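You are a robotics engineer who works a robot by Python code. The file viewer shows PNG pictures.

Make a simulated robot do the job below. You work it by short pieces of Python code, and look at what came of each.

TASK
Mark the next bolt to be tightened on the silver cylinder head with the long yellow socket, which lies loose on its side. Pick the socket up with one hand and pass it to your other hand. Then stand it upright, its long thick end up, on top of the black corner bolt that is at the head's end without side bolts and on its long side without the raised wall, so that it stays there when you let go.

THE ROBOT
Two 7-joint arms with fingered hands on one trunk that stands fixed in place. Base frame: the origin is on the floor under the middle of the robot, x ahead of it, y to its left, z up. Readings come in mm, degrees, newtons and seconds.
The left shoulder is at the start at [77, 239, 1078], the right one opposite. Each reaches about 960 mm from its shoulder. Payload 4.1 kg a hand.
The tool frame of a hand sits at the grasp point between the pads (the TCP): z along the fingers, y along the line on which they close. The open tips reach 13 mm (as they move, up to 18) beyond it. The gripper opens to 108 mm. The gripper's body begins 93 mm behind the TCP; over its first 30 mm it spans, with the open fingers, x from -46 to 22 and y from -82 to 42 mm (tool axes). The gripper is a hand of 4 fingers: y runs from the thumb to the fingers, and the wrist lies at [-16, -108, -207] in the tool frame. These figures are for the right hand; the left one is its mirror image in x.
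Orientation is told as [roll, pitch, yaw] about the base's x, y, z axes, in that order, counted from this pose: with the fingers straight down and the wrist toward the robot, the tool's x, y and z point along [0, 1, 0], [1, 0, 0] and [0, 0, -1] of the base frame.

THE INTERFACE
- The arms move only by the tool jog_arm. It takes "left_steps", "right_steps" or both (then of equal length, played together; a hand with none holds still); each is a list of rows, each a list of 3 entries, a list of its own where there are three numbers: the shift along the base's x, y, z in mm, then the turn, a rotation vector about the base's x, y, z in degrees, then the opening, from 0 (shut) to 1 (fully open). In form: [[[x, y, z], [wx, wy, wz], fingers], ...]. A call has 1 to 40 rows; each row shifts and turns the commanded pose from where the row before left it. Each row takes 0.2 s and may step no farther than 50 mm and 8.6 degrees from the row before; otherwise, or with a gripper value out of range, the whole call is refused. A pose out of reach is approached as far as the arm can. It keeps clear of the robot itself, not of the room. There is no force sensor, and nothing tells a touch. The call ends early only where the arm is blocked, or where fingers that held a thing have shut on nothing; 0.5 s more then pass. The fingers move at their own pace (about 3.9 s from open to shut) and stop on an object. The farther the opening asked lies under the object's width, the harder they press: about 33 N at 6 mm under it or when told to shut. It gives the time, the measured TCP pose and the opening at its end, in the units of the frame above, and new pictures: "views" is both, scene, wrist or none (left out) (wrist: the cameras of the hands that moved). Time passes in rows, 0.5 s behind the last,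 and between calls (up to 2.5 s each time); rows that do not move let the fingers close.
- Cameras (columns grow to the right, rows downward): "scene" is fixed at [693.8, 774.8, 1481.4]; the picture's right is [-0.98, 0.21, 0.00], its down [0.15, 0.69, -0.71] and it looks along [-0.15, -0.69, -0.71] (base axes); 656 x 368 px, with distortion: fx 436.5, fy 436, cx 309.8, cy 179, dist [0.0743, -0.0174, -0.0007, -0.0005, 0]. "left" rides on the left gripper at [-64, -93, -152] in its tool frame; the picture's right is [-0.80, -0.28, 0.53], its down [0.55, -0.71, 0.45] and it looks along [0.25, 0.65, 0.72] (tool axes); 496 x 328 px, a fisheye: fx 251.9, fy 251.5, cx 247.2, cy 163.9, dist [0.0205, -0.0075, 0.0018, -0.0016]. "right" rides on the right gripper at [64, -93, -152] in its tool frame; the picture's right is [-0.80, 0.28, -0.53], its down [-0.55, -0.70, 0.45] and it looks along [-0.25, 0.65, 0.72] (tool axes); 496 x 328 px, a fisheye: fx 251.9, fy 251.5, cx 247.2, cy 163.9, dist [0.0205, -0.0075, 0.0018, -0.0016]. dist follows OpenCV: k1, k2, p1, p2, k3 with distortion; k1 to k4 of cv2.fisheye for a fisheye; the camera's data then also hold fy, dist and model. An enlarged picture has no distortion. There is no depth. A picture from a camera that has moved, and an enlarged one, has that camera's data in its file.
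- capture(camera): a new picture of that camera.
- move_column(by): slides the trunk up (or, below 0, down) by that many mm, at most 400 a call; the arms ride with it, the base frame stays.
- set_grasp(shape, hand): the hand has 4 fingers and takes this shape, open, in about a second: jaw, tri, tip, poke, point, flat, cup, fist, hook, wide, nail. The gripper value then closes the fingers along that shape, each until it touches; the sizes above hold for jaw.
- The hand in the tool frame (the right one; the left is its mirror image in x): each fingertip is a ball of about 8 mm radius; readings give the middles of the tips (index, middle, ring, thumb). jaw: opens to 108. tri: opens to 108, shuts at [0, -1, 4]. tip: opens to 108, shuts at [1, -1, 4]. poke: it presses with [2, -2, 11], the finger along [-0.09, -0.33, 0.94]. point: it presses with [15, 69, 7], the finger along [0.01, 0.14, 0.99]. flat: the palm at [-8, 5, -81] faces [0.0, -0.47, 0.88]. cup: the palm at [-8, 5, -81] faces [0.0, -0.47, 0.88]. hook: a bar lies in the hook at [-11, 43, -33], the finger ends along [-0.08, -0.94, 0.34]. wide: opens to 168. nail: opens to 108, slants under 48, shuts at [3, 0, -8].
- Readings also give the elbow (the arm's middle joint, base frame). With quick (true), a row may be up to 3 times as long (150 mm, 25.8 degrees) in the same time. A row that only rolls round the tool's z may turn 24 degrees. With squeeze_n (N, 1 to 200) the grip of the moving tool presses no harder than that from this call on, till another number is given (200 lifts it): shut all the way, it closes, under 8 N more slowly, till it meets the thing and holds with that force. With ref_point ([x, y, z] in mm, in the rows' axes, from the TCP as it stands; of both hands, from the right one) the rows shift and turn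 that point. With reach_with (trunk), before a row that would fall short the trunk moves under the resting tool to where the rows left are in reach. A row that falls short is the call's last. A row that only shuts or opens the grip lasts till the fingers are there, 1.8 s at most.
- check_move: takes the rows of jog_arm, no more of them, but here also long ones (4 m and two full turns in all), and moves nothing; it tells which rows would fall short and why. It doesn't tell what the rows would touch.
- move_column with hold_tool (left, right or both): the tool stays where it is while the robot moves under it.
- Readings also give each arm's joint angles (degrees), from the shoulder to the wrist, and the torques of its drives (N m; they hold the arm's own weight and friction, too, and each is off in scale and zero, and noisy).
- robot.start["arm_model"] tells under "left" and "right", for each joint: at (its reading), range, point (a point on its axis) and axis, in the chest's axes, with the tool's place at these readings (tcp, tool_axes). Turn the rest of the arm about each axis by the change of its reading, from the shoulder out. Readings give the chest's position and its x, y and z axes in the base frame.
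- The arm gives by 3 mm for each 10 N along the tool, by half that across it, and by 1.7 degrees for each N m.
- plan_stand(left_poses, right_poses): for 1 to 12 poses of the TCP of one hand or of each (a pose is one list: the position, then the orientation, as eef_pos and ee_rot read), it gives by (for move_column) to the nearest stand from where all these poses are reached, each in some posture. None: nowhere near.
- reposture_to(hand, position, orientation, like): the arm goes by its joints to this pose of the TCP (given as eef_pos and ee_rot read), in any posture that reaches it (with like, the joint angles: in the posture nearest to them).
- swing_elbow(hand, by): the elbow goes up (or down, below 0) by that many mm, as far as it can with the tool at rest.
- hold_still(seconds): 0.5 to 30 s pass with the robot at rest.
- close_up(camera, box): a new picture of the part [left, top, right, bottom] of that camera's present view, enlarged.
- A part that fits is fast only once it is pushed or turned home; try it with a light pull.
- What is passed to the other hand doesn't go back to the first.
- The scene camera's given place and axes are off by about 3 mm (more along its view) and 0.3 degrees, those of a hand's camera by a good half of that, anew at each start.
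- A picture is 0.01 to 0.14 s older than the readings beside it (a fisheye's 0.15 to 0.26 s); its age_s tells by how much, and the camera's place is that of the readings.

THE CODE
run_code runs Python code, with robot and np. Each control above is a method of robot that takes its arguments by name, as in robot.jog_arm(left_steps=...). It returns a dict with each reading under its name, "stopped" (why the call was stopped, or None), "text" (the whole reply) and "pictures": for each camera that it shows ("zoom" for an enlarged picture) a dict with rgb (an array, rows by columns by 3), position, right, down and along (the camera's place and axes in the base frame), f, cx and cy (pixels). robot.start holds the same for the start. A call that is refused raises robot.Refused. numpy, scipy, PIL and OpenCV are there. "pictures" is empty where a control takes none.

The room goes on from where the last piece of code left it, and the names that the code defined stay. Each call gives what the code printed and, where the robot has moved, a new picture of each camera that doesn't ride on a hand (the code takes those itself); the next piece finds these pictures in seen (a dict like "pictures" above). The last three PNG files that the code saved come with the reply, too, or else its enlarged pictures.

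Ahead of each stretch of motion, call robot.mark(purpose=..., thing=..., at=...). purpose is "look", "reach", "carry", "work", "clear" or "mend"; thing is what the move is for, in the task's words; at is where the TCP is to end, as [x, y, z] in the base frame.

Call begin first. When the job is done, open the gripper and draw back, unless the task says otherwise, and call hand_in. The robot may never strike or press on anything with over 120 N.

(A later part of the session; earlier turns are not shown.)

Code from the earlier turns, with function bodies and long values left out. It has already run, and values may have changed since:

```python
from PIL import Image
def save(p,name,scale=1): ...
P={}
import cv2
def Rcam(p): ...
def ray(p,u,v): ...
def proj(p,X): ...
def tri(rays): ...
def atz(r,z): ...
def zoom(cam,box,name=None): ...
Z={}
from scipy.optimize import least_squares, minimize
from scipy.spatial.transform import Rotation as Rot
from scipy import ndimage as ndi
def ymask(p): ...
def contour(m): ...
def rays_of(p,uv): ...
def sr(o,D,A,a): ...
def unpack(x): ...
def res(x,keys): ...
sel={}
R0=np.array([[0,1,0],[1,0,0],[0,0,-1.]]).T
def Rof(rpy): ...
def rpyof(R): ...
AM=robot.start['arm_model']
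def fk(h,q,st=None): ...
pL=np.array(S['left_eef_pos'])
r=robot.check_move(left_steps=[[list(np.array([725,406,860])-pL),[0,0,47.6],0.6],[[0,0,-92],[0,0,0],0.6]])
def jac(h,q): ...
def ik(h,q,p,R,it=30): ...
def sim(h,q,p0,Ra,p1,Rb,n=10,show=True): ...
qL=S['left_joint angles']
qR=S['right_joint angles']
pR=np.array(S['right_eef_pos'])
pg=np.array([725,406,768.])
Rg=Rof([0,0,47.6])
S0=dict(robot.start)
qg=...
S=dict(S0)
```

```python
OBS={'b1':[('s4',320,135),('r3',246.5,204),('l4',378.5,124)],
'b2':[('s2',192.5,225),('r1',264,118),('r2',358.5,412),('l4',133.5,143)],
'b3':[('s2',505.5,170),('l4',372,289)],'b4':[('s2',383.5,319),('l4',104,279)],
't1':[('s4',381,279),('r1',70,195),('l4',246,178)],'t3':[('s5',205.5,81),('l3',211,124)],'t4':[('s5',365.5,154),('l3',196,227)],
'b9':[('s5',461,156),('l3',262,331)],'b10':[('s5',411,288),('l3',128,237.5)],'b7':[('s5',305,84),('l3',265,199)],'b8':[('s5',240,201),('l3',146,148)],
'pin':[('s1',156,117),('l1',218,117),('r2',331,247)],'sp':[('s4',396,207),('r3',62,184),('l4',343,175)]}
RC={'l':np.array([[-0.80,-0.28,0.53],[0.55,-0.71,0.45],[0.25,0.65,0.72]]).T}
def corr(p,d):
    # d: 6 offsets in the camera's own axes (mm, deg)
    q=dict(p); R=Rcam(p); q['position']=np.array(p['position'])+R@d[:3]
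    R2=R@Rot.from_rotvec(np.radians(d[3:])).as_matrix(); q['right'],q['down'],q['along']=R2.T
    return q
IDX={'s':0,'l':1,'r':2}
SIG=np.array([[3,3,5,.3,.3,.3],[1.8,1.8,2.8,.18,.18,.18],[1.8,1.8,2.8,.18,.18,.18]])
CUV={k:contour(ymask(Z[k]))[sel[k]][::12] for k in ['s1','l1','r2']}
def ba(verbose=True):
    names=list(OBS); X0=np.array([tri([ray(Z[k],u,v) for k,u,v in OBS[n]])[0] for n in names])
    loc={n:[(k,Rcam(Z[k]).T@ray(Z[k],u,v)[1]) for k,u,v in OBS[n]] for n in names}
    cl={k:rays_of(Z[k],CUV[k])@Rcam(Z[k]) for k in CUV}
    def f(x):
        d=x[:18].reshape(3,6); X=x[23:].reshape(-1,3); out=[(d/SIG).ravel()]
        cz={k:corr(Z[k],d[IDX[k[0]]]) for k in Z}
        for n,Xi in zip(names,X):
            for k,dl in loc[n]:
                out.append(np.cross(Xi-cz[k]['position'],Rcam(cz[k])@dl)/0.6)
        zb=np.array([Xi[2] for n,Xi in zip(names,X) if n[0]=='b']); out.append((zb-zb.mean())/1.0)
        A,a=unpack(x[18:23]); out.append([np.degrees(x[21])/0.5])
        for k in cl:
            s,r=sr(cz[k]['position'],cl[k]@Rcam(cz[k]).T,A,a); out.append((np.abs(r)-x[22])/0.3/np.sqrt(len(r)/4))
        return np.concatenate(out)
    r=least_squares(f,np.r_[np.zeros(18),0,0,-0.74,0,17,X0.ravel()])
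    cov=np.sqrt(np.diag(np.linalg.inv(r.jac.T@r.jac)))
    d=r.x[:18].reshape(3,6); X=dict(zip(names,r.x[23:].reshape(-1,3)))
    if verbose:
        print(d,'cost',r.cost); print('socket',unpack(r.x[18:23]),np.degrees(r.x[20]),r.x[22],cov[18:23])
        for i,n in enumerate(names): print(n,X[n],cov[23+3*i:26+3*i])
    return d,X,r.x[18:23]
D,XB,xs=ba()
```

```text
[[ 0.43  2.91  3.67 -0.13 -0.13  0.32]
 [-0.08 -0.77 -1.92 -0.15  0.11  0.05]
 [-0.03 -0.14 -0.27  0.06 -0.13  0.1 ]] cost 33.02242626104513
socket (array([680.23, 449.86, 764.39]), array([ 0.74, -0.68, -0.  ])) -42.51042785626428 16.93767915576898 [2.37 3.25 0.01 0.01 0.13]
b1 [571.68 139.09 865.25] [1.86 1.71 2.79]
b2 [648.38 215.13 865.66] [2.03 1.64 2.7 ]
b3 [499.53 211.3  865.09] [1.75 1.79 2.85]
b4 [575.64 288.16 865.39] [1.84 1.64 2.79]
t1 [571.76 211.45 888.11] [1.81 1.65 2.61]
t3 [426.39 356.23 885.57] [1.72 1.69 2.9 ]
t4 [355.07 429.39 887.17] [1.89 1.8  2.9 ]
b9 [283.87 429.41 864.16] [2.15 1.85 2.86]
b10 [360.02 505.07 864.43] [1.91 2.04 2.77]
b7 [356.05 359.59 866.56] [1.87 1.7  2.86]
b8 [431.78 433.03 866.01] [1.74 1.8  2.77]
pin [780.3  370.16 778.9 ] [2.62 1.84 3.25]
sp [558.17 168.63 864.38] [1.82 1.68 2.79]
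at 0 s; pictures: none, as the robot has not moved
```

```python
CMD={'left':[np.array(S['left_eef_pos']),Rof(S['left_ee_rot']),1.0],'right':[np.array(S['right_eef_pos']),Rof(S['right_ee_rot']),1.0]}
def ease(t,a=0.25):
    v=1/(1-a)
    if t<a: return v*t*t/(2*a)
    if t>1-a: return 1-v*(1-t)**2/(2*a)
    return v*(t-a/2)
def rows_from(h,poses):
    p,R,g=CMD[h]; rows=[]
    for p1,R1,g1 in poses:
        rows.append([[float(x) for x in p1-p],[float(x) for x in np.degrees(Rot.from_matrix(R1@R.T).as_rotvec())],float(g1)]); p,R=p1,R1
    return rows
def line(h,p1,R1=None,g1=None,n=8,gnow=False):
    p,R,g=CMD[h]; p1=np.array(p1,float); R1=R if R1 is None else R1; g1=g if g1 is None else g1
    w=Rot.from_matrix(R1@R.T).as_rotvec()
    return [(p+(p1-p)*ease(i/n),Rot.from_rotvec(w*ease(i/n)).as_matrix()@R,g1 if gnow else g+(g1-g)*i/n) for i in range(1,n+1)]
def upd(r):
    global S
    S={**S,**{k:v for k,v in r.items()}}
def go(left=None,right=None,**kw):
    a={}
    if left: a['left_steps']=rows_from('left',left)
    if right: a['right_steps']=rows_from('right',right)
    r=robot.jog_arm(**a,**kw)
    if left: CMD['left']=list(left[-1])
    if right: CMD['right']=list(right[-1])
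    upd(r); print(r['text']); return r
def chk(left=None,right=None):
    a={}
    if left: a['left_steps']=rows_from('left',left)
    if right: a['right_steps']=rows_from('right',right)
    for k,v in a.items(): print(k,len(v),'max step',max(np.linalg.norm(x[0]) for x in v),max(np.linalg.norm(x[1]) for x in v))
    print(robot.check_move(**a)['text'])
pg=np.array([724.4,409.3,766.]); Rg=Rof([0,0,47.5])
robot.mark(purpose='reach',thing='long yellow socket',at=list(pg))
r=robot.move_column(by=170,hold_tool='both'); upd(r); print(r['text'])
if r['stopped'] is None:
    for h in CMD: CMD[h][0]=np.array(S[h+'_eef_pos']); CMD[h][1]=Rof(S[h+'_ee_rot'])
    r=go(left=line('left',pg+[0,0,65],Rg,0.62,n=11),views='wrist')
    save(r['pictures']['left'],'l.png',2); PL1=r['pictures']['left']
```

```text
clock: 3.0
left_eef_pos: [495.2, 464.8, 1059.4]
left_ee_rot: [0.0, 0.1, 0.2]
left_gripper_width: 107.8
left_shape: jaw
left_fingertips: [[-9.1, 60.9, 4.7], [9.8, 62.5, 3.7], [29.1, 62.0, 0.4], [6.4, -60.6, 2.4]]
left_joint angles: [0.4, 67.5, 14.2, 135.0, 59.8, -86.4, 36.2]
left_joint torques: [13.62, 12.6, 8.67, 2.13, -0.97, 0.59, 0.07]
left_elbow: [102.9, 592.2, 1106.4]
right_eef_pos: [592.7, -46.1, 1026.9]
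right_ee_rot: [-0.1, 0.1, 0.0]
right_gripper_width: 108.3
right_shape: jaw
right_fingertips: [[8.4, 60.3, 3.3], [-9.9, 61.8, 3.5], [-28.4, 61.7, -0.1], [-6.5, -60.7, 2.0]]
right_joint angles: [90.4, 47.0, -81.1, 109.0, -121.2, 76.8, -93.2]
right_joint torques: [28.92, 6.06, 8.93, -0.94, -0.32, 0.27, 0.08]
right_elbow: [440.2, -385.2, 1320.3]
trunk travel left (down, up): [-754.0, 186.0]
chest position: [6.5, 5.5, 1245.3]
chest axes: [[1.0, 0.0, -0.0058], [0.0, 1.0, -0.0039], [0.0058, 0.0039, 1.0]]
clock: 5.7
left_eef_pos: [724.8, 410.9, 830.0]
left_ee_rot: [0.3, -0.1, 47.2]
left_gripper_width: 65.6
left_shape: jaw
left_fingertips: [[-9.8, 40.9, 4.1], [9.2, 41.0, 3.8], [27.1, 41.8, -0.3], [3.4, -40.1, 3.1]]
left_joint angles: [32.9, 34.3, -28.6, 80.7, 9.0, -85.1, 74.0]
left_joint torques: [28.4, 7.68, 6.37, 7.25, -1.35, 0.26, 0.08]
left_elbow: [307.8, 422.5, 993.1]
right_eef_pos: [592.6, -46.2, 1027.5]
right_ee_rot: [-0.1, 0.1, 0.0]
right_gripper_width: 108.3
right_shape: jaw
right_fingertips: [[8.4, 60.3, 3.3], [-9.9, 61.8, 3.5], [-28.4, 61.7, -0.1], [-6.5, -60.7, 2.0]]
right_joint angles: [90.5, 46.9, -81.0, 109.2, -121.2, 77.1, -93.0]
right_joint torques: [28.09, 5.27, 8.91, -1.51, -0.35, 0.15, 0.07]
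right_elbow: [438.9, -387.3, 1322.9]
left joints allow a turn about the tool's z of: [120.0, -70.0]
trunk travel left (down, up): [-754.0, 186.0]
chest position: [8.9, 3.8, 1244.9]
chest axes: [[1.0, 0.0, -0.0069], [0.0, 1.0, -0.0031], [0.0069, 0.0031, 1.0]]
at 6 s; pictures: scene, l.png
```

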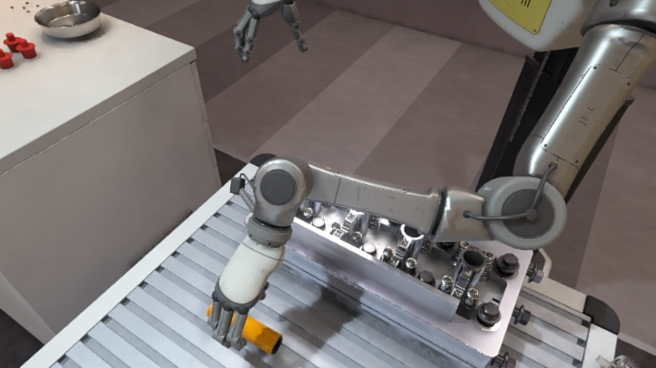

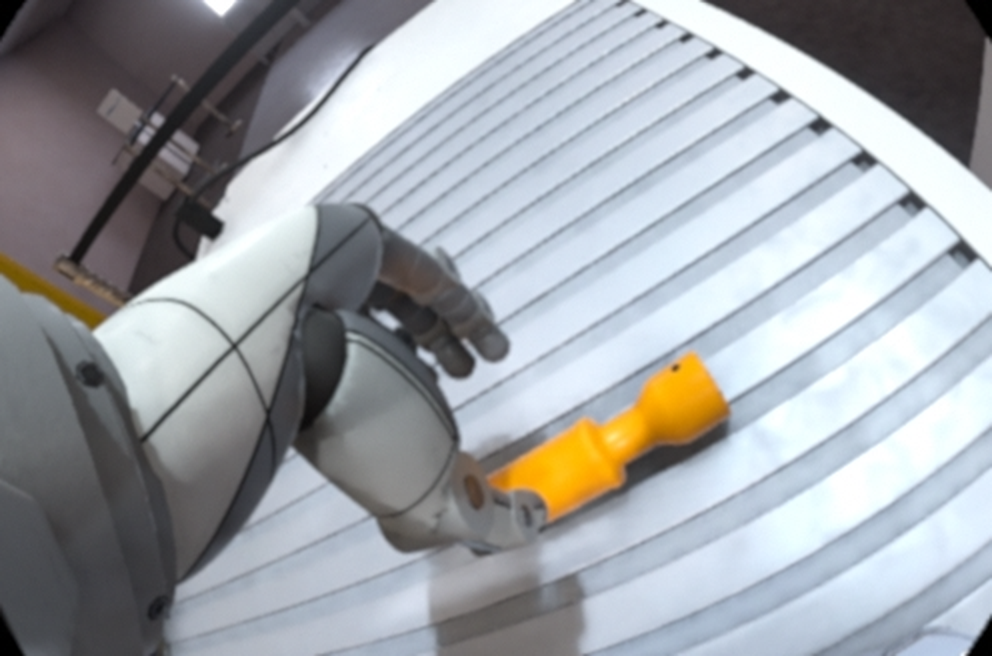

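```python
Z['l5']=zoom('left',[240,165,375,275],'z1.png')
p=corr(Z['l5'],D[1]); cu=contour(ymask(p)); A,a=unpack(xs)
s,r_=sr(p['position'],rays_of(p,cu),A,a)
im=np.full((500,1400,3),255,np.uint8)
def grid():
    im=np.full((500,1400,3),255,np.uint8)
    for g in range(-10,170,10): cv2.line(im,(int((g+15)*7.5),0),(int((g+15)*7.5),500),(220,220,220)); cv2.putText(im,str(g),(int((g+15)*7.5),15),0,0.4,(0,0,0))
    for g in range(-30,31,5): cv2.line(im,(0,int(250+g*7.5)),(1400,int(250+g*7.5)),(220,220,220)); cv2.putText(im,str(g),(0,int(250+g*7.5)),0,0.4,(0,0,0))
    return im
im=grid()
for ss,rr in zip(s,r_): cv2.circle(im,(int((ss+15)*7.5),int(250+rr*7.5)),1,(255,0,0),-1)
Image.fromarray(im).save('prof.png')
print({a:b for a,b in Z['l5'].items() if a!='rgb'})
```

```text
{'position': array([707.4, 296.5, 982.9]), 'right': array([ 0.39, -0.75, -0.54]), 'down': array([-0.88, -0.14, -0.45]), 'along': array([ 0.26,  0.65, -0.72]), 'f': 793.7, 'cx': 24.1, 'cy': 40.5, 'age_s': 0.219}
at 6 s; pictures: z1.png, prof.png
```

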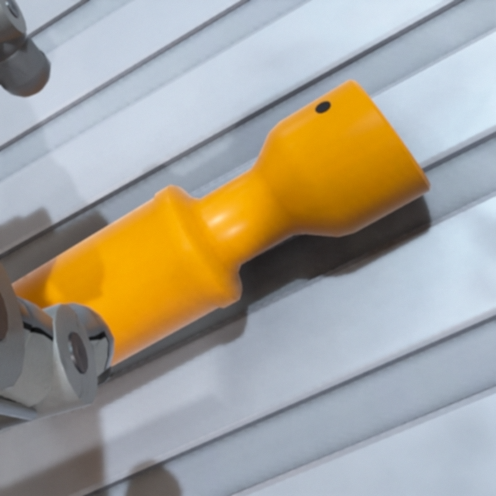

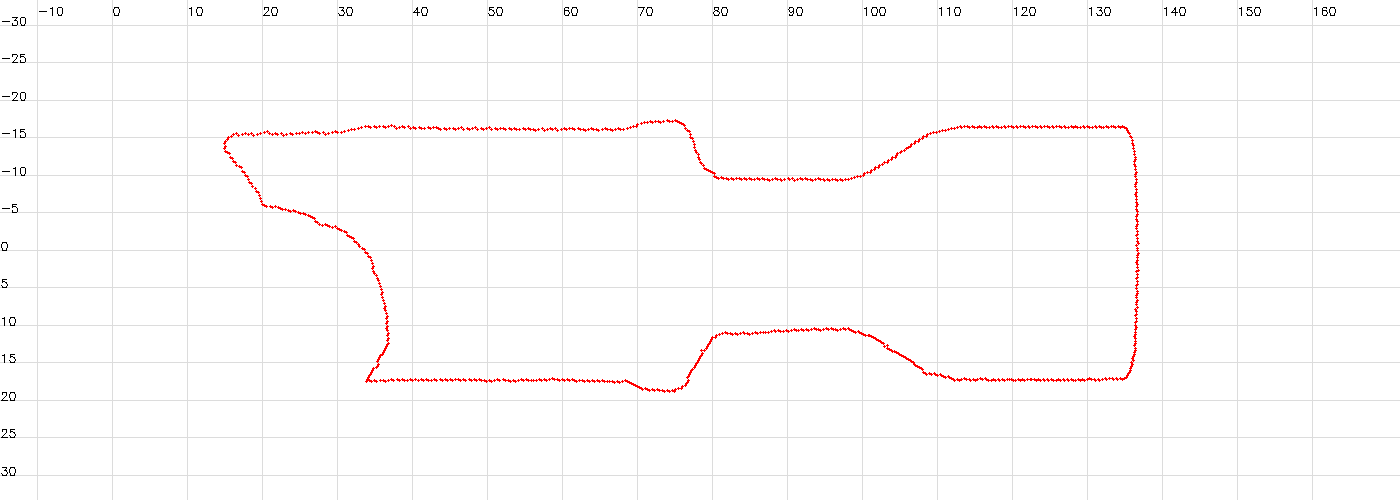

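```python
m=((s>40)&(s<66))|((s>115)&(s<132)); CUV['l5']=cu[m][::12]; OBS['pin'].append(('l5',323,107))
D,XB,xs=ba()
A,a=unpack(xs); print(A+59*a)
Z['s6']=zoom('scene',[170,250,330,368],'z1.png')
zz=zoom('scene',[400,140,600,320],'z2.png')
tips=np.array(S['left_eef_pos'])+np.array(S['left_fingertips'])@Rof(S['left_ee_rot']).T
im=Z['s6']['rgb'].copy()
for uv in proj(corr(Z['s6'],D[0]),tips): cv2.circle(im,tuple(int(round(x)) for x in uv),int(8*Z['s6']['f']/700),(255,0,0),1)
Image.fromarray(im).save('z1.png')
im=cv2.resize(PL1['rgb'],None,fx=3,fy=3,interpolation=cv2.INTER_CUBIC)
for uv in proj(corr(PL1,D[1]),tips): cv2.circle(im,tuple(int(round(x*3+1)) for x in uv),28,(255,0,0),1)
Image.fromarray(im[300:950,450:1150]).save('z3.png')
```

```text
[[ 1.04  2.51  5.33 -0.06 -0.06  0.25]
 [ 0.58 -1.07 -3.31 -0.22  0.13  0.06]
 [-0.45  0.33 -1.26  0.06 -0.18  0.06]] cost 34.515156600528215
socket (array([678.74, 448.2 , 765.95]), array([ 0.74, -0.67, -0.  ])) -42.42668116063117 16.845515397823 [1.02 2.36 0.01 0.01 0.11]
b1 [569.95 138.99 866.77] [1.23 1.34 2.11]
b2 [646.38 214.85 867.06] [1.14 1.16 2.03]
b3 [497.97 210.91 866.59] [1.27 1.45 2.18]
b4 [573.89 287.62 866.81] [1.16 1.18 2.14]
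t1 [570.04 211.11 889.49] [1.15 1.23 1.99]
t3 [425.01 355.42 886.96] [1.31 1.22 2.35]
t4 [353.82 428.39 888.58] [1.49 1.18 2.35]
b9 [282.7  428.38 865.67] [1.74 1.26 2.2 ]
b10 [358.74 503.94 865.91] [1.48 1.19 2.12]
b7 [354.78 358.73 868.06] [1.5  1.23 2.2 ]
b8 [430.37 432.07 867.45] [1.3  1.09 2.13]
pin [777.68 369.6  780.49] [1.05 0.93 2.34]
sp [556.48 168.43 865.9 ] [1.21 1.29 2.12]
[722.29 408.39 765.91]
at 6 s; pictures: z2.png, z1.png, z3.png
```

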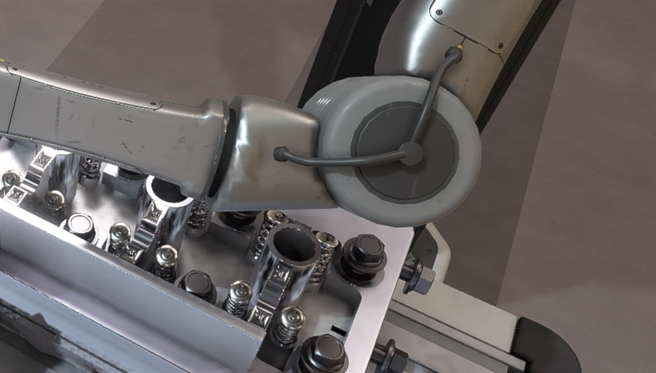

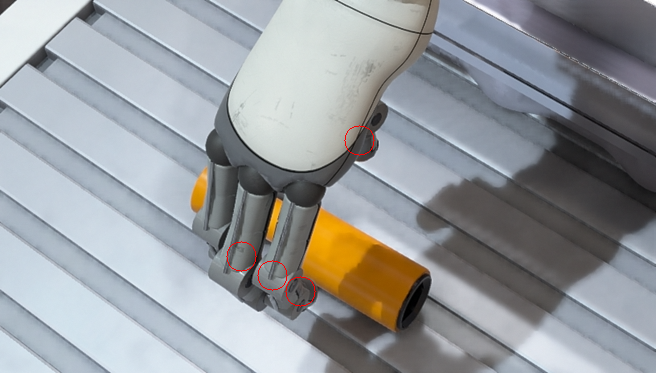

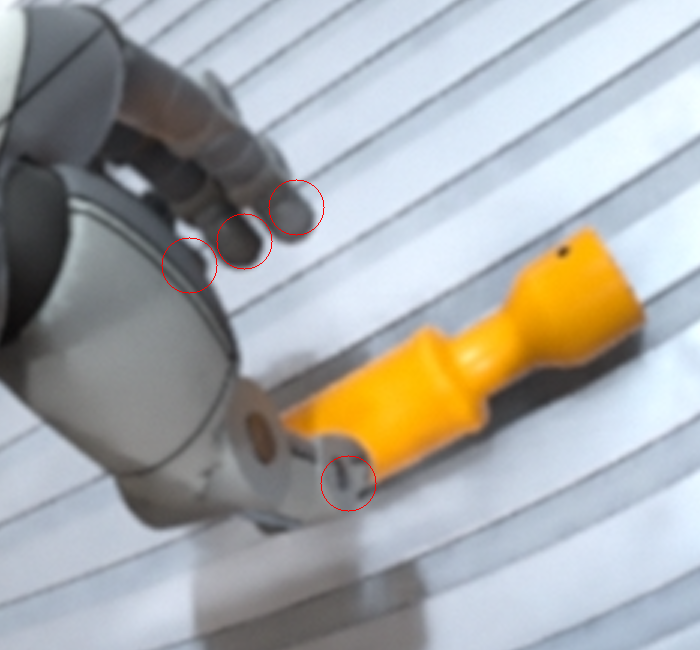

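```python
pg=np.array([722.3,407.6,767.3])
robot.mark(purpose='reach',thing='long yellow socket',at=list(pg))
ps=line('left',pg,Rg,0.5,n=5)
ps+= [(pg,Rg,0.42),(pg,Rg,0.34),(pg,Rg,0.0)]
r=go(left=ps,views='wrist',squeeze_n=25)
save(r['pictures']['left'],'l.png',2)
Z['s7']=zoom('scene',[170,260,330,368],'z1.png')
```

```text
clock: 9.1
left_eef_pos: [721.5, 408.6, 766.1]
left_ee_rot: [0.0, -0.2, 47.1]
left_gripper_width: 31.4
left_shape: jaw
left_fingertips: [[-8.7, 24.0, 3.8], [10.8, 24.6, 3.8], [27.0, 24.4, -0.2], [1.3, -19.9, 2.6]]
left_joint angles: [31.1, 31.6, -31.4, 72.9, 6.0, -76.3, 77.1]
left_joint torques: [26.22, 7.21, 5.7, 7.55, -0.98, 0.09, 0.02]
left_elbow: [299.5, 403.9, 980.0]
right_eef_pos: [592.8, -46.2, 1027.4]
right_ee_rot: [-0.1, 0.1, 0.1]
right_gripper_width: 108.3
right_shape: jaw
right_fingertips: [[8.4, 60.3, 3.3], [-9.9, 61.8, 3.5], [-28.4, 61.7, -0.1], [-6.5, -60.7, 2.0]]
right_joint angles: [90.4, 46.8, -81.1, 109.2, -121.4, 77.0, -93.0]
right_joint torques: [27.93, 5.5, 9.02, -1.61, -0.4, 0.24, 0.16]
right_elbow: [439.1, -385.4, 1325.0]
left joints allow a turn about the tool's z of: [110.0, -60.0]
trunk travel left (down, up): [-754.0, 186.0]
chest position: [9.0, 3.2, 1247.5]
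chest axes: [[1.0, 0.0, -0.0068], [0.0, 1.0, -0.0031], [0.0068, 0.0031, 1.0]]
at 9 s; pictures: scene, l.png, z1.png
```

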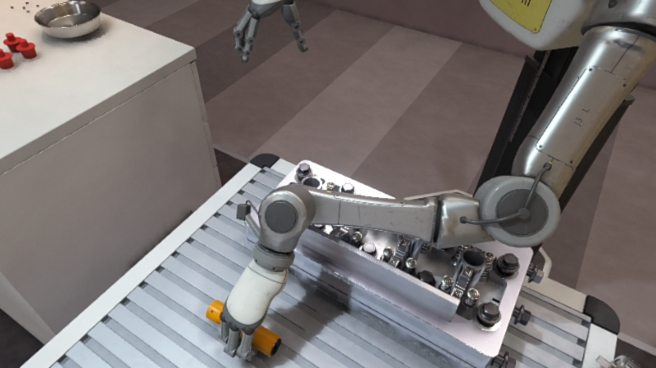

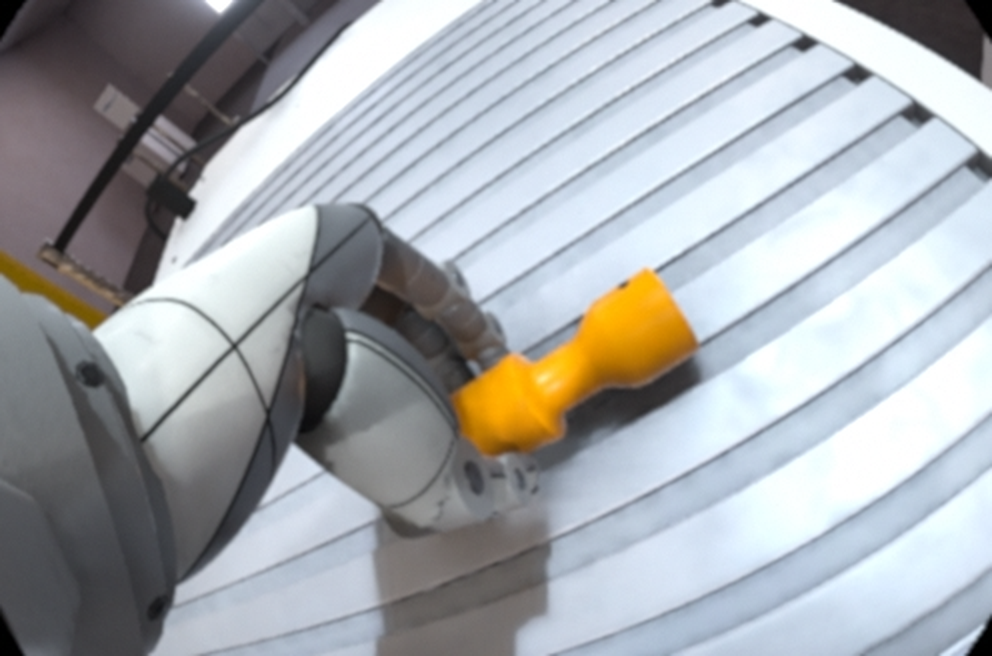

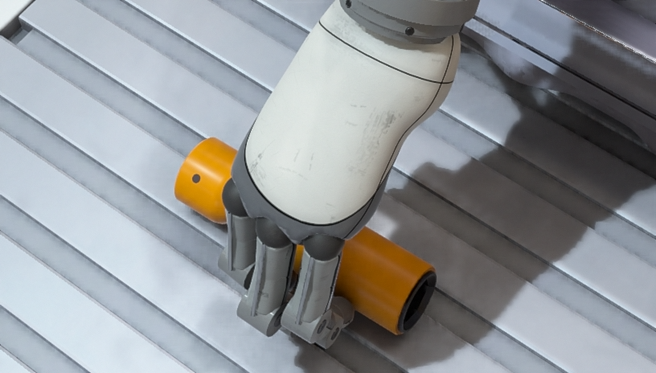

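```python
PROF=np.array([(2,0),(2,16.85),(69,16.85),(71,17.9),(76,17.9),(79,11),(81,10.2),(98,10),(101,11),(109,16),(112,16.85),(135.3,16.85),(136.3,15.8),(136.3,0)])
gs=0.1; sgrid=np.arange(-60,200,gs); rgrid=np.arange(0,80,gs)
ins=(rgrid[None,:]<=np.interp(sgrid,PROF[1:-1,0],PROF[1:-1,1],left=-1,right=-1)[:,None])
SDF=(ndi.distance_transform_edt(~ins)-ndi.distance_transform_edt(ins))*gs
def raydist(o,Dd,A,a):
    w=o-A; b=Dd@a; t=(b*(w@a)-Dd@w)/(1-b*b)
    T=t[:,None]+np.linspace(-22,22,45)[None,:]/np.sqrt(1-b*b)[:,None]
    X=w+T[...,None]*Dd[:,None,:]; s=X@a; r=np.linalg.norm(X-s[...,None]*a,axis=-1)
    return ndi.map_coordinates(SDF,[(s+60)/gs,r/gs],order=1,mode='nearest').min(1)
def fitsock(pics,A,a,step=4,draw=None,masks=None):
    a=a/np.linalg.norm(a); e1=np.cross(a,[0.3,0.5,0.81]); e1/=np.linalg.norm(e1); e2=np.cross(a,e1)
    cs=[contour(ymask(p) if masks is None else masks[i])[::step] for i,p in enumerate(pics)]; ds=[rays_of(p,c) for p,c in zip(pics,cs)]
    def up(x):
        aa=a+np.radians(x[3])*e1+np.radians(x[4])*e2; aa/=np.linalg.norm(aa); return A+90*a+x[:3]-90*aa,aa
    f=lambda x: np.concatenate([raydist(p['position'],d,*up(x)) for p,d in zip(pics,ds)])
    x=np.zeros(5)+1e-2
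    for sc in (3,1,0.3): x=least_squares(f,x,loss='cauchy',f_scale=sc,diff_step=None,jac=lambda x:np.stack([(f(x+0.05*e)-f(x-0.05*e))/0.1 for e in np.eye(5)],1)).x
    rr=f(x); print('inliers',np.mean(np.abs(rr)<0.5).round(2),'med',np.median(np.abs(rr)).round(2))
    if draw:
        for i,(p,c,d) in enumerate(zip(pics,cs,ds)):
            im=p['rgb'].copy(); e=raydist(p['position'],d,*up(x))
            for uv,ee in zip(c,e): cv2.circle(im,(int(uv[0]),int(uv[1])),1,(0,200,0) if abs(ee)<0.5 else (255,0,0),-1)
            Image.fromarray(im).save(f'{draw}{i}.png')
    return up(x)
def pose(h): return np.array(S[h+'_eef_pos']),Rof(S[h+'_ee_rot'])
def totool(h,A,a):
    p,R=pose(h); return R.T@(A-p),R.T@a
def tobase(h,At,at):
    p,R=pose(h); return p+R@At,R@at
z=corr(zoom('left',[215,120,360,240]),D[1])
A1,a1=fitsock([z],*unpack(xs),draw='f'); AtL,atL=totool('left',A1,a1); print(A1,a1,AtL,atL)
ph=np.array([660,240,1030.]); Rh=Rof([90,0,-70])
robot.mark(purpose='carry',thing='long yellow socket, to the other hand',at=list(ph))
r=go(left=line('left',pg+[0,0,110],Rg,0.0,n=7),views='none')
z=corr(zoom('left',[215,120,360,240]),D[1])
A1,a1=fitsock([z],*tobase('left',AtL,atL),draw='g'); AtL,atL=totool('left',A1,a1); print(A1,a1,AtL,atL)
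```

```text
inliers 0.7 med 0.24
[682.65 451.25 765.57] [ 0.73 -0.68 -0.01] [57.49  4.8   0.55] [-1.    0.    0.01]
clock: 11.7
left_eef_pos: [721.1, 406.4, 878.2]
left_ee_rot: [0.1, -0.1, 47.1]
left_gripper_width: 30.9
left_shape: jaw
left_fingertips: [[-8.7, 24.0, 3.8], [10.8, 24.6, 3.8], [27.0, 24.4, -0.2], [1.3, -19.9, 2.6]]
left_joint angles: [34.3, 36.0, -26.9, 86.5, 10.8, -91.3, 72.9]
left_joint torques: [31.19, 9.05, 7.81, 9.06, -1.79, 0.44, 0.1]
left_elbow: [314.7, 424.1, 1007.7]
right_eef_pos: [592.9, -46.1, 1027.3]
right_ee_rot: [-0.1, 0.1, 0.0]
right_gripper_width: 108.3
right_shape: jaw
right_fingertips: [[8.4, 60.3, 3.3], [-9.9, 61.8, 3.5], [-28.4, 61.7, -0.1], [-6.5, -60.7, 2.0]]
right_joint angles: [90.4, 46.9, -81.1, 109.2, -121.4, 77.0, -92.9]
right_joint torques: [28.54, 5.43, 9.0, -1.18, -0.39, 0.22, 0.12]
right_elbow: [439.1, -385.4, 1325.0]
left joints allow a turn about the tool's z of: [140.0, -80.0]
trunk travel left (down, up): [-754.0, 186.0]
chest position: [9.5, 3.5, 1247.4]
chest axes: [[1.0, 0.0, -0.0072], [0.0, 1.0, -0.0033], [0.0072, 0.0033, 1.0]]
inliers 0.76 med 0.22
[682.89 449.16 879.45] [ 0.72 -0.69 -0.01] [57.1   5.31 -1.14] [-1.   -0.02  0.01]
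at 12 s; pictures: scene, f0.png, g0.png
```

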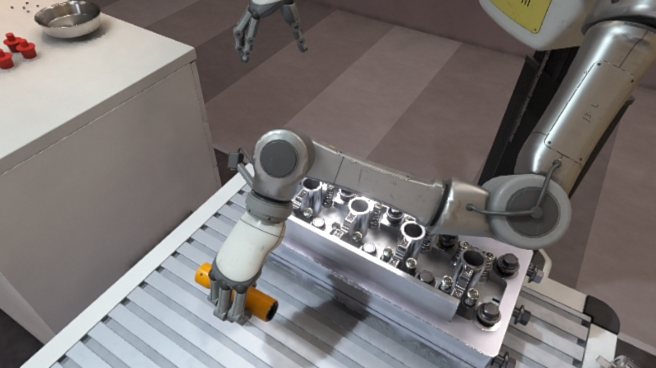

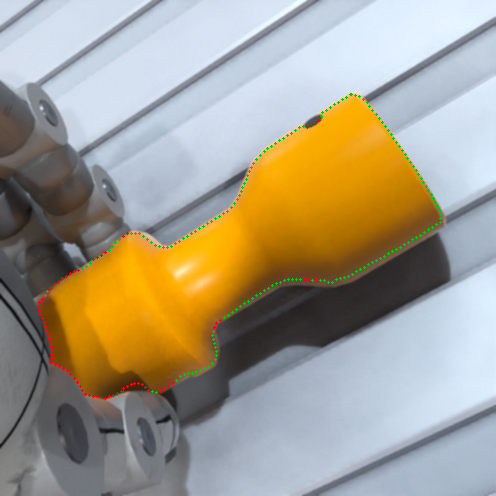

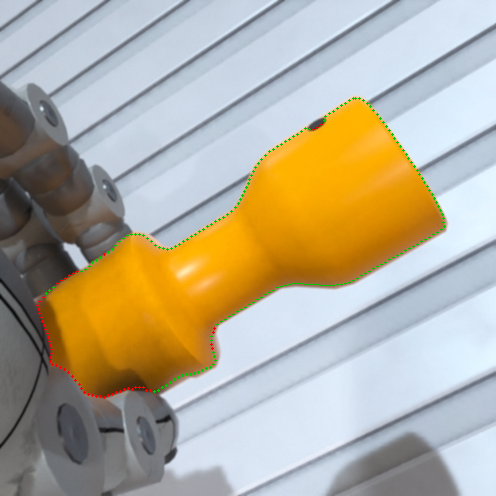

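```python
ph=np.array([640,225,1025.]); Rh=Rof([90,0,-70]); Rr=Rof([0,0,15])
top=ph+Rh@AtL; pre=top+[0,0,45]
def seg(t,t0,t1): return ease(min(1,max(0,(t-t0)/(t1-t0))),0.2)
n=24
p0,Ra,_=CMD['left']; w=Rot.from_matrix(Rh@Ra.T).as_rotvec()
q0,Rb,_=CMD['right']; w2=Rot.from_matrix(Rr@Rb.T).as_rotvec()
LP=[];RP=[]
for i in range(1,n+1):
    t=i/n
    LP.append((p0+(ph-p0)*np.array([seg(t,0,.87),seg(t,0,.87),seg(t,0,.65)]),Rot.from_rotvec(w*seg(t,0,.87)).as_matrix()@Ra,0.0))
    RP.append((q0+(pre-q0)*np.array([seg(t,.25,1),seg(t,.25,1),seg(t,.2,.8)]),Rot.from_rotvec(w2*seg(t,.25,1)).as_matrix()@Rb,1-0.4*seg(t,.25,.85)))
def body(h,p,R):
    sx=1 if h=='right' else -1
    pts=[((9,35,0),12),((-10,35,0),12),((-28,45,0),12),((0,-35,0),12),((-10,55,-35),25),((-10,30,-75),35),((-5,-40,-50),25),((-12,-20,-105),48),((-16,-60,-150),45),((-16,-108,-207),55),((64,-93,-152),28)]
    return [(p+R@np.array([sx*x,y,z]),r) for (x,y,z),r in pts]
ql=S['left_joint angles'];qr=S['right_joint angles']
for (pl_,Rl,_),(pr_,Rr_,_) in zip(LP,RP):
    ql,el,Pl=ik('left',ql,pl_,Rl); qr,er,Pr=ik('right',qr,pr_,Rr_)
    bl=body('left',pl_,Rl)+[(pl_+Rl@(AtL+s*atL),18) for s in (10,60,125)]+[(Pl[3]+(Pl[5]-Pl[3])*t,50) for t in (0,.33,.66)]
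    br=body('right',pr_,Rr_)+[(Pr[3]+(Pr[5]-Pr[3])*t,50) for t in (0,.33,.66)]
    d=min(np.linalg.norm(a-b)-ra-rb for a,ra in bl for b,rb in br)
    low=min([a[2]-ra for a,ra in bl if a[0]*.707+a[1]*.707<650+ra])
    print(np.round(ql),np.round(qr),round(el),round(er),'gap',round(d),'low over head',round(low))
chk(LP,RP)
```

```text
[ 35.  36. -27.  85.  11. -90.  73.] [  90.   46.  -81.  108. -121.   77.  -93.] 0 0 gap 275 low over head 960
[ 34.  36. -29.  87.   9. -90.  72.] [  90.   46.  -81.  108. -121.   77.  -93.] 0 0 gap 264 low over head 960
[ 34.  37. -31.  89.   7. -91.  70.] [  90.   46.  -81.  108. -121.   77.  -93.] 0 0 gap 247 low over head 961
[ 34.  38. -34.  93.   4. -91.  68.] [  90.   46.  -81.  108. -121.   77.  -93.] 0 0 gap 225 low over head 962
[ 34.  40. -37.  96.   0. -91.  66.] [  90.   46.  -81.  108. -121.   77.  -93.] 0 0 gap 202 low over head 964
[ 34.  41. -41. 100.  -4. -90.  64.] [  90.   46.  -81.  108. -121.   77.  -93.] 0 0 gap 183 low over head 968
[ 34.  43. -44. 103.  -8. -90.  61.] [  91.   46.  -81.  108. -121.   77.  -94.] 0 0 gap 167 low over head 972
[ 34.  44. -48. 105. -12. -89.  58.] [  92.   45.  -81.  107. -120.   77.  -95.] 0 0 gap 152 low over head 978
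[ 34.  46. -51. 108. -16. -87.  55.] [  93.   44.  -80.  105. -119.   78.  -95.] 0 0 gap 139 low over head 963
[ 35.  48. -55. 110. -19. -86.  52.] [  94.   42.  -79.  103. -118.   78.  -97.] 0 0 gap 128 low over head 971
[ 35.  50. -58. 112. -23. -84.  49.] [  95.   39.  -79.  101. -117.   78.  -98.] 0 0 gap 123 low over head 967
[ 36.  52. -61. 114. -27. -81.  46.] [  96.   37.  -78.   98. -116.   78.  -99.] 0 0 gap 122 low over head 933
[ 37.  54. -64. 116. -30. -78.  42.] [  97.   35.  -78.   95. -115.   78. -101.] 0 0 gap 123 low over head 940
[ 37.  56. -66. 117. -33. -75.  39.] [  98.   33.  -77.   93. -114.   78. -103.] 0 0 gap 93 low over head 944
[ 38.  58. -69. 118. -37. -71.  37.] [  99.   31.  -77.   90. -114.   78. -104.] 0 0 gap 69 low over head 945
[ 38.  60. -72. 118. -41. -67.  35.] [ 100.   28.  -76.   86. -113.   77. -106.] 0 0 gap 56 low over head 943
[ 39.  61. -74. 118. -45. -62.  33.] [ 101.   26.  -76.   83. -112.   77. -108.] 0 0 gap 48 low over head 937
[ 40.  63. -76. 117. -48. -58.  31.] [ 101.   24.  -75.   80. -112.   77. -110.] 0 0 gap 46 low over head 934
[ 40.  64. -77. 117. -50. -56.  30.] [ 102.   21.  -75.   76. -111.   76. -112.] 0 0 gap 45 low over head 933
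[ 41.  65. -77. 117. -52. -54.  30.] [ 102.   19.  -75.   73. -111.   75. -114.] 0 0 gap 35 low over head 933
[ 41.  65. -78. 117. -52. -54.  29.] [ 103.   16.  -74.   69. -111.   74. -116.] 0 0 gap 32 low over head 933
[ 41.  65. -78. 117. -52. -54.  29.] [ 103.   14.  -74.   66. -111.   74. -118.] 0 0 gap 33 low over head 933
[ 41.  65. -78. 117. -52. -54.  29.] [ 103.   13.  -74.   64. -111.   73. -119.] 0 0 gap 35 low over head 933
[ 41.  65. -78. 117. -52. -54.  29.] [ 103.   13.  -74.   64. -111.   73. -119.] 0 0 gap 35 low over head 933
left_steps 24 max step 16.84751208515422 8.199218176445513
right_steps 24 max step 20.670853464273495 1.0417066372919248
every row is in reach
left fingertips at the last pose, as now bent (base frame): [[650.0, 204.0, 1017.0], [651.0, 203.0, 1036.0], [647.0, 201.0, 1053.0], [634.0, 244.0, 1027.0]]
right fingertips at the last pose, as now bent (base frame): [[696.0, 243.0, 1124.0], [702.0, 225.0, 1124.0], [707.0, 208.0, 1128.0], [583.0, 196.0, 1126.0]]
at 12 s; pictures: scene
```

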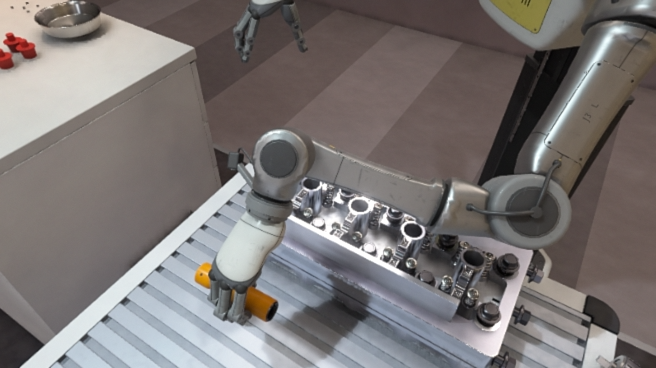

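```python
robot.mark(purpose='carry',thing='long yellow socket, to the other hand',at=list(ph))
r=robot.set_grasp(shape='tri',hand='right'); upd(r); print(r['right_fingertips'],r['left_gripper_width'])
r=go(left=LP,right=RP,views='wrist',squeeze_n=25)
save(r['pictures']['left'],'l.png',2); save(r['pictures']['right'],'r.png',2)
PL2=r['pictures']['left'];PR2=r['pictures']['right']
```

```text
[[10.1, 61.0, 4.5], [-9.9, 61.8, 3.5], [-26.8, -7.6, -56.3], [-6.5, -60.7, 2.0]] 30.9
clock: 18.7
left_eef_pos: [638.3, 225.1, 1025.4]
left_ee_rot: [90.0, 0.2, -70.0]
left_gripper_width: 30.8
left_shape: jaw
left_fingertips: [[-9.2, 23.1, 4.6], [10.0, 24.2, 4.1], [27.0, 24.4, -0.2], [1.2, -21.6, 1.5]]
left_joint angles: [40.4, 64.4, -76.9, 118.5, -51.0, -54.3, 27.0]
left_joint torques: [23.54, 8.4, 9.53, 5.82, -0.92, -0.93, -0.1]
left_elbow: [273.0, 550.4, 1127.4]
right_eef_pos: [639.6, 217.6, 1127.1]
right_ee_rot: [0.0, 0.0, 14.8]
right_gripper_width: 64.6
right_shape: tri
right_fingertips: [[9.3, 39.5, 4.0], [-8.7, 40.7, 3.9], [-26.9, -7.6, -59.3], [-4.1, -40.7, 3.1]]
right_joint angles: [103.7, 14.4, -74.3, 66.5, -110.4, 73.5, -117.2]
right_joint torques: [31.47, 9.22, 8.57, -1.43, -0.13, -0.05, 0.15]
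right_elbow: [456.3, -155.4, 1355.3]
left joints allow a turn about the tool's z of: [140.0, -190.0]
right joints allow a turn about the tool's z of: [50.0, -40.0]
trunk travel left (down, up): [-754.0, 186.0]
chest position: [7.5, 5.6, 1246.7]
chest axes: [[1.0, 0.0, -0.0067], [0.0, 1.0, -0.0043], [0.0067, 0.0043, 1.0]]
at 19 s; pictures: scene, l.png, r.png
```

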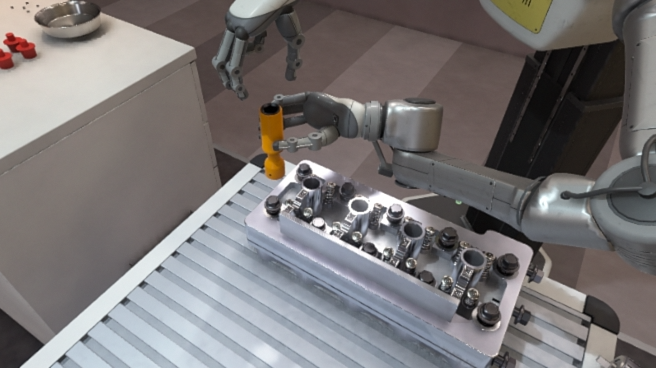

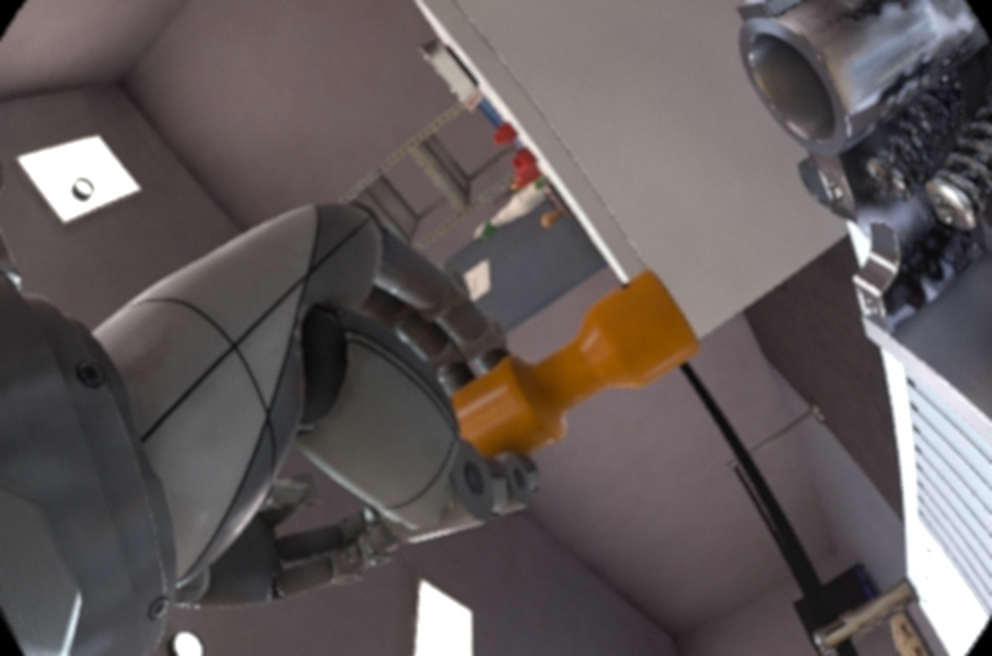

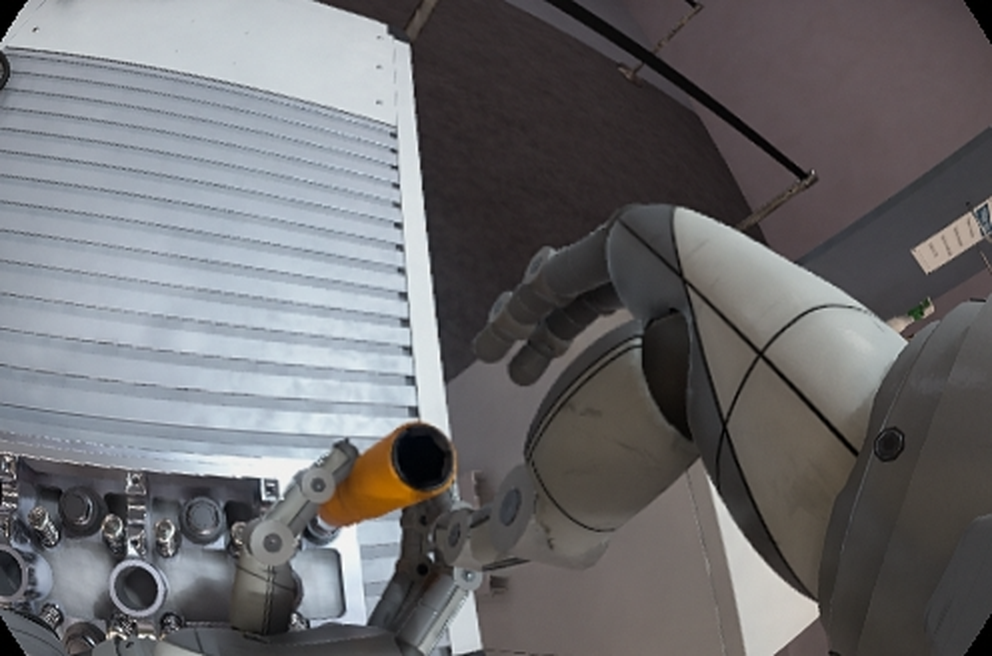

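```python
Z['s8']=zoom('scene',[215,85,345,190]); Z['l6']=zoom('left',[215,120,360,240]); Z['r4']=zoom('right',[140,190,250,285])
A2,a2=tobase('left',AtL,atL); print('pred',A2,a2)
cz=[corr(Z[k],D[IDX[k[0]]]) for k in ('s8','l6','r4')]
for idx in ([1],[0,1],[0,2],[1,2]):
    print(idx,fitsock([cz[i] for i in idx],A2,a2))
np.set_printoptions(precision=3,suppress=True)
A3,a3=fitsock(cz,A2,a2,draw='f'); print(A3,a3,totool('left',A3,a3),totool('right',A3,a3))
```

```text
pred [ 639.11  219.53 1082.48] [ 0.01  0.02 -1.  ]
inliers 0.68 med 0.28
[1] (array([ 642.22,  219.49, 1082.3 ]), array([-0.06,  0.04, -1.  ]))
inliers 0.47 med 0.57
[0, 1] (array([ 636.97,  220.24, 1083.22]), array([ 0.01,  0.03, -1.  ]))
inliers 0.39 med 0.78
[0, 2] (array([ 637.32,  220.84, 1080.12]), array([ 0.  ,  0.02, -1.  ]))
inliers 0.52 med 0.47
[1, 2] (array([ 635.68,  221.66, 1083.41]), array([ 0.01,  0.01, -1.  ]))
inliers 0.46 med 0.58
[ 635.77   221.617 1083.313] [ 0.015  0.013 -1.   ] (array([57.921,  2.206, -3.568]), array([-1.   , -0.003,  0.019])) (array([ 4.862, -2.676, 43.787]), array([0.008, 0.018, 1.   ]))
at 19 s; pictures: f0.png, f1.png, f2.png
```

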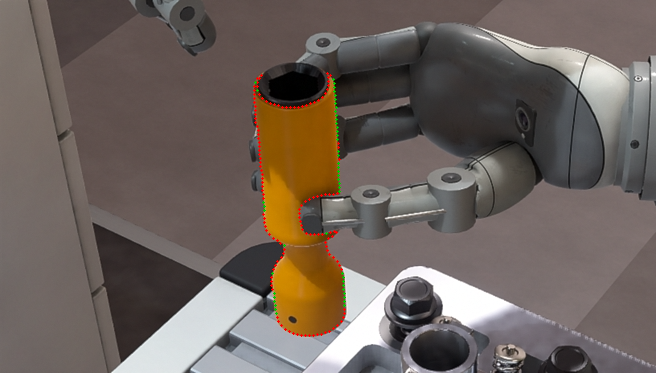

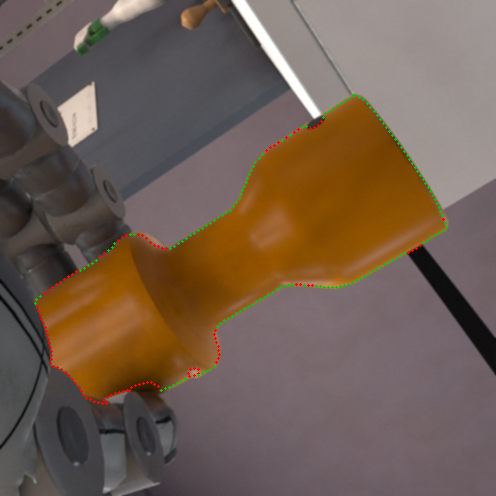

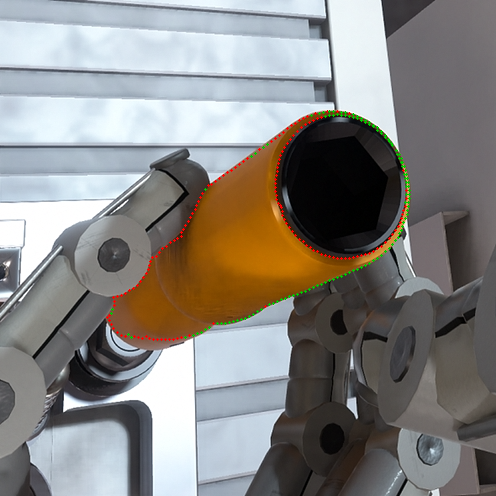

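```python
pr=np.array([635.7,221.8,1068.3])
robot.mark(purpose='reach',thing='long yellow socket, held by the left hand',at=list(pr))
ps=line('right',pr,Rr,0.48,n=6)
ps+=[(pr,Rr,0.41),(pr,Rr,0.34),(pr,Rr,0.0)]
r=go(right=ps,views='wrist',squeeze_n=25)
Z['s9']=zoom('scene',[215,75,345,190],'z1.png'); Z['r5']=zoom('right',[140,160,290,285],'z2.png'); Z['l7']=zoom('left',[215,120,360,240],'z3.png')
```

```text
clock: 22.5
left_eef_pos: [637.9, 225.1, 1025.5]
left_ee_rot: [90.0, 0.2, -70.0]
left_gripper_width: 30.9
left_shape: jaw
left_fingertips: [[-9.2, 23.1, 4.6], [10.0, 24.2, 4.1], [25.8, 24.5, 0.1], [1.2, -21.6, 1.5]]
left_joint angles: [40.3, 64.4, -76.9, 118.6, -51.1, -54.3, 27.0]
left_joint torques: [23.8, 8.7, 9.87, 5.52, -0.9, -1.05, -0.12]
left_elbow: [270.5, 548.6, 1128.4]
right_eef_pos: [635.1, 221.3, 1069.0]
right_ee_rot: [0.0, 0.0, 14.8]
right_gripper_width: 26.5
right_shape: tri
right_fingertips: [[9.1, 22.1, 3.7], [-10.0, 21.7, 3.2], [-26.6, -7.9, -66.4], [-1.3, -20.6, 3.4]]
right_joint angles: [100.2, 12.6, -77.6, 68.3, -114.1, 70.5, -113.0]
right_joint torques: [30.12, 7.89, 8.63, -0.81, 0.11, 0.05, 0.07]
right_elbow: [461.8, -151.5, 1323.8]
right joints allow a turn about the tool's z of: [50.0, -40.0]
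trunk travel left (down, up): [-754.0, 186.0]
chest position: [7.5, 5.7, 1246.7]
chest axes: [[1.0, 0.0, -0.0067], [0.0, 1.0, -0.0044], [0.0067, 0.0044, 1.0]]
at 22 s; pictures: scene, z1.png, z2.png, z3.png
```

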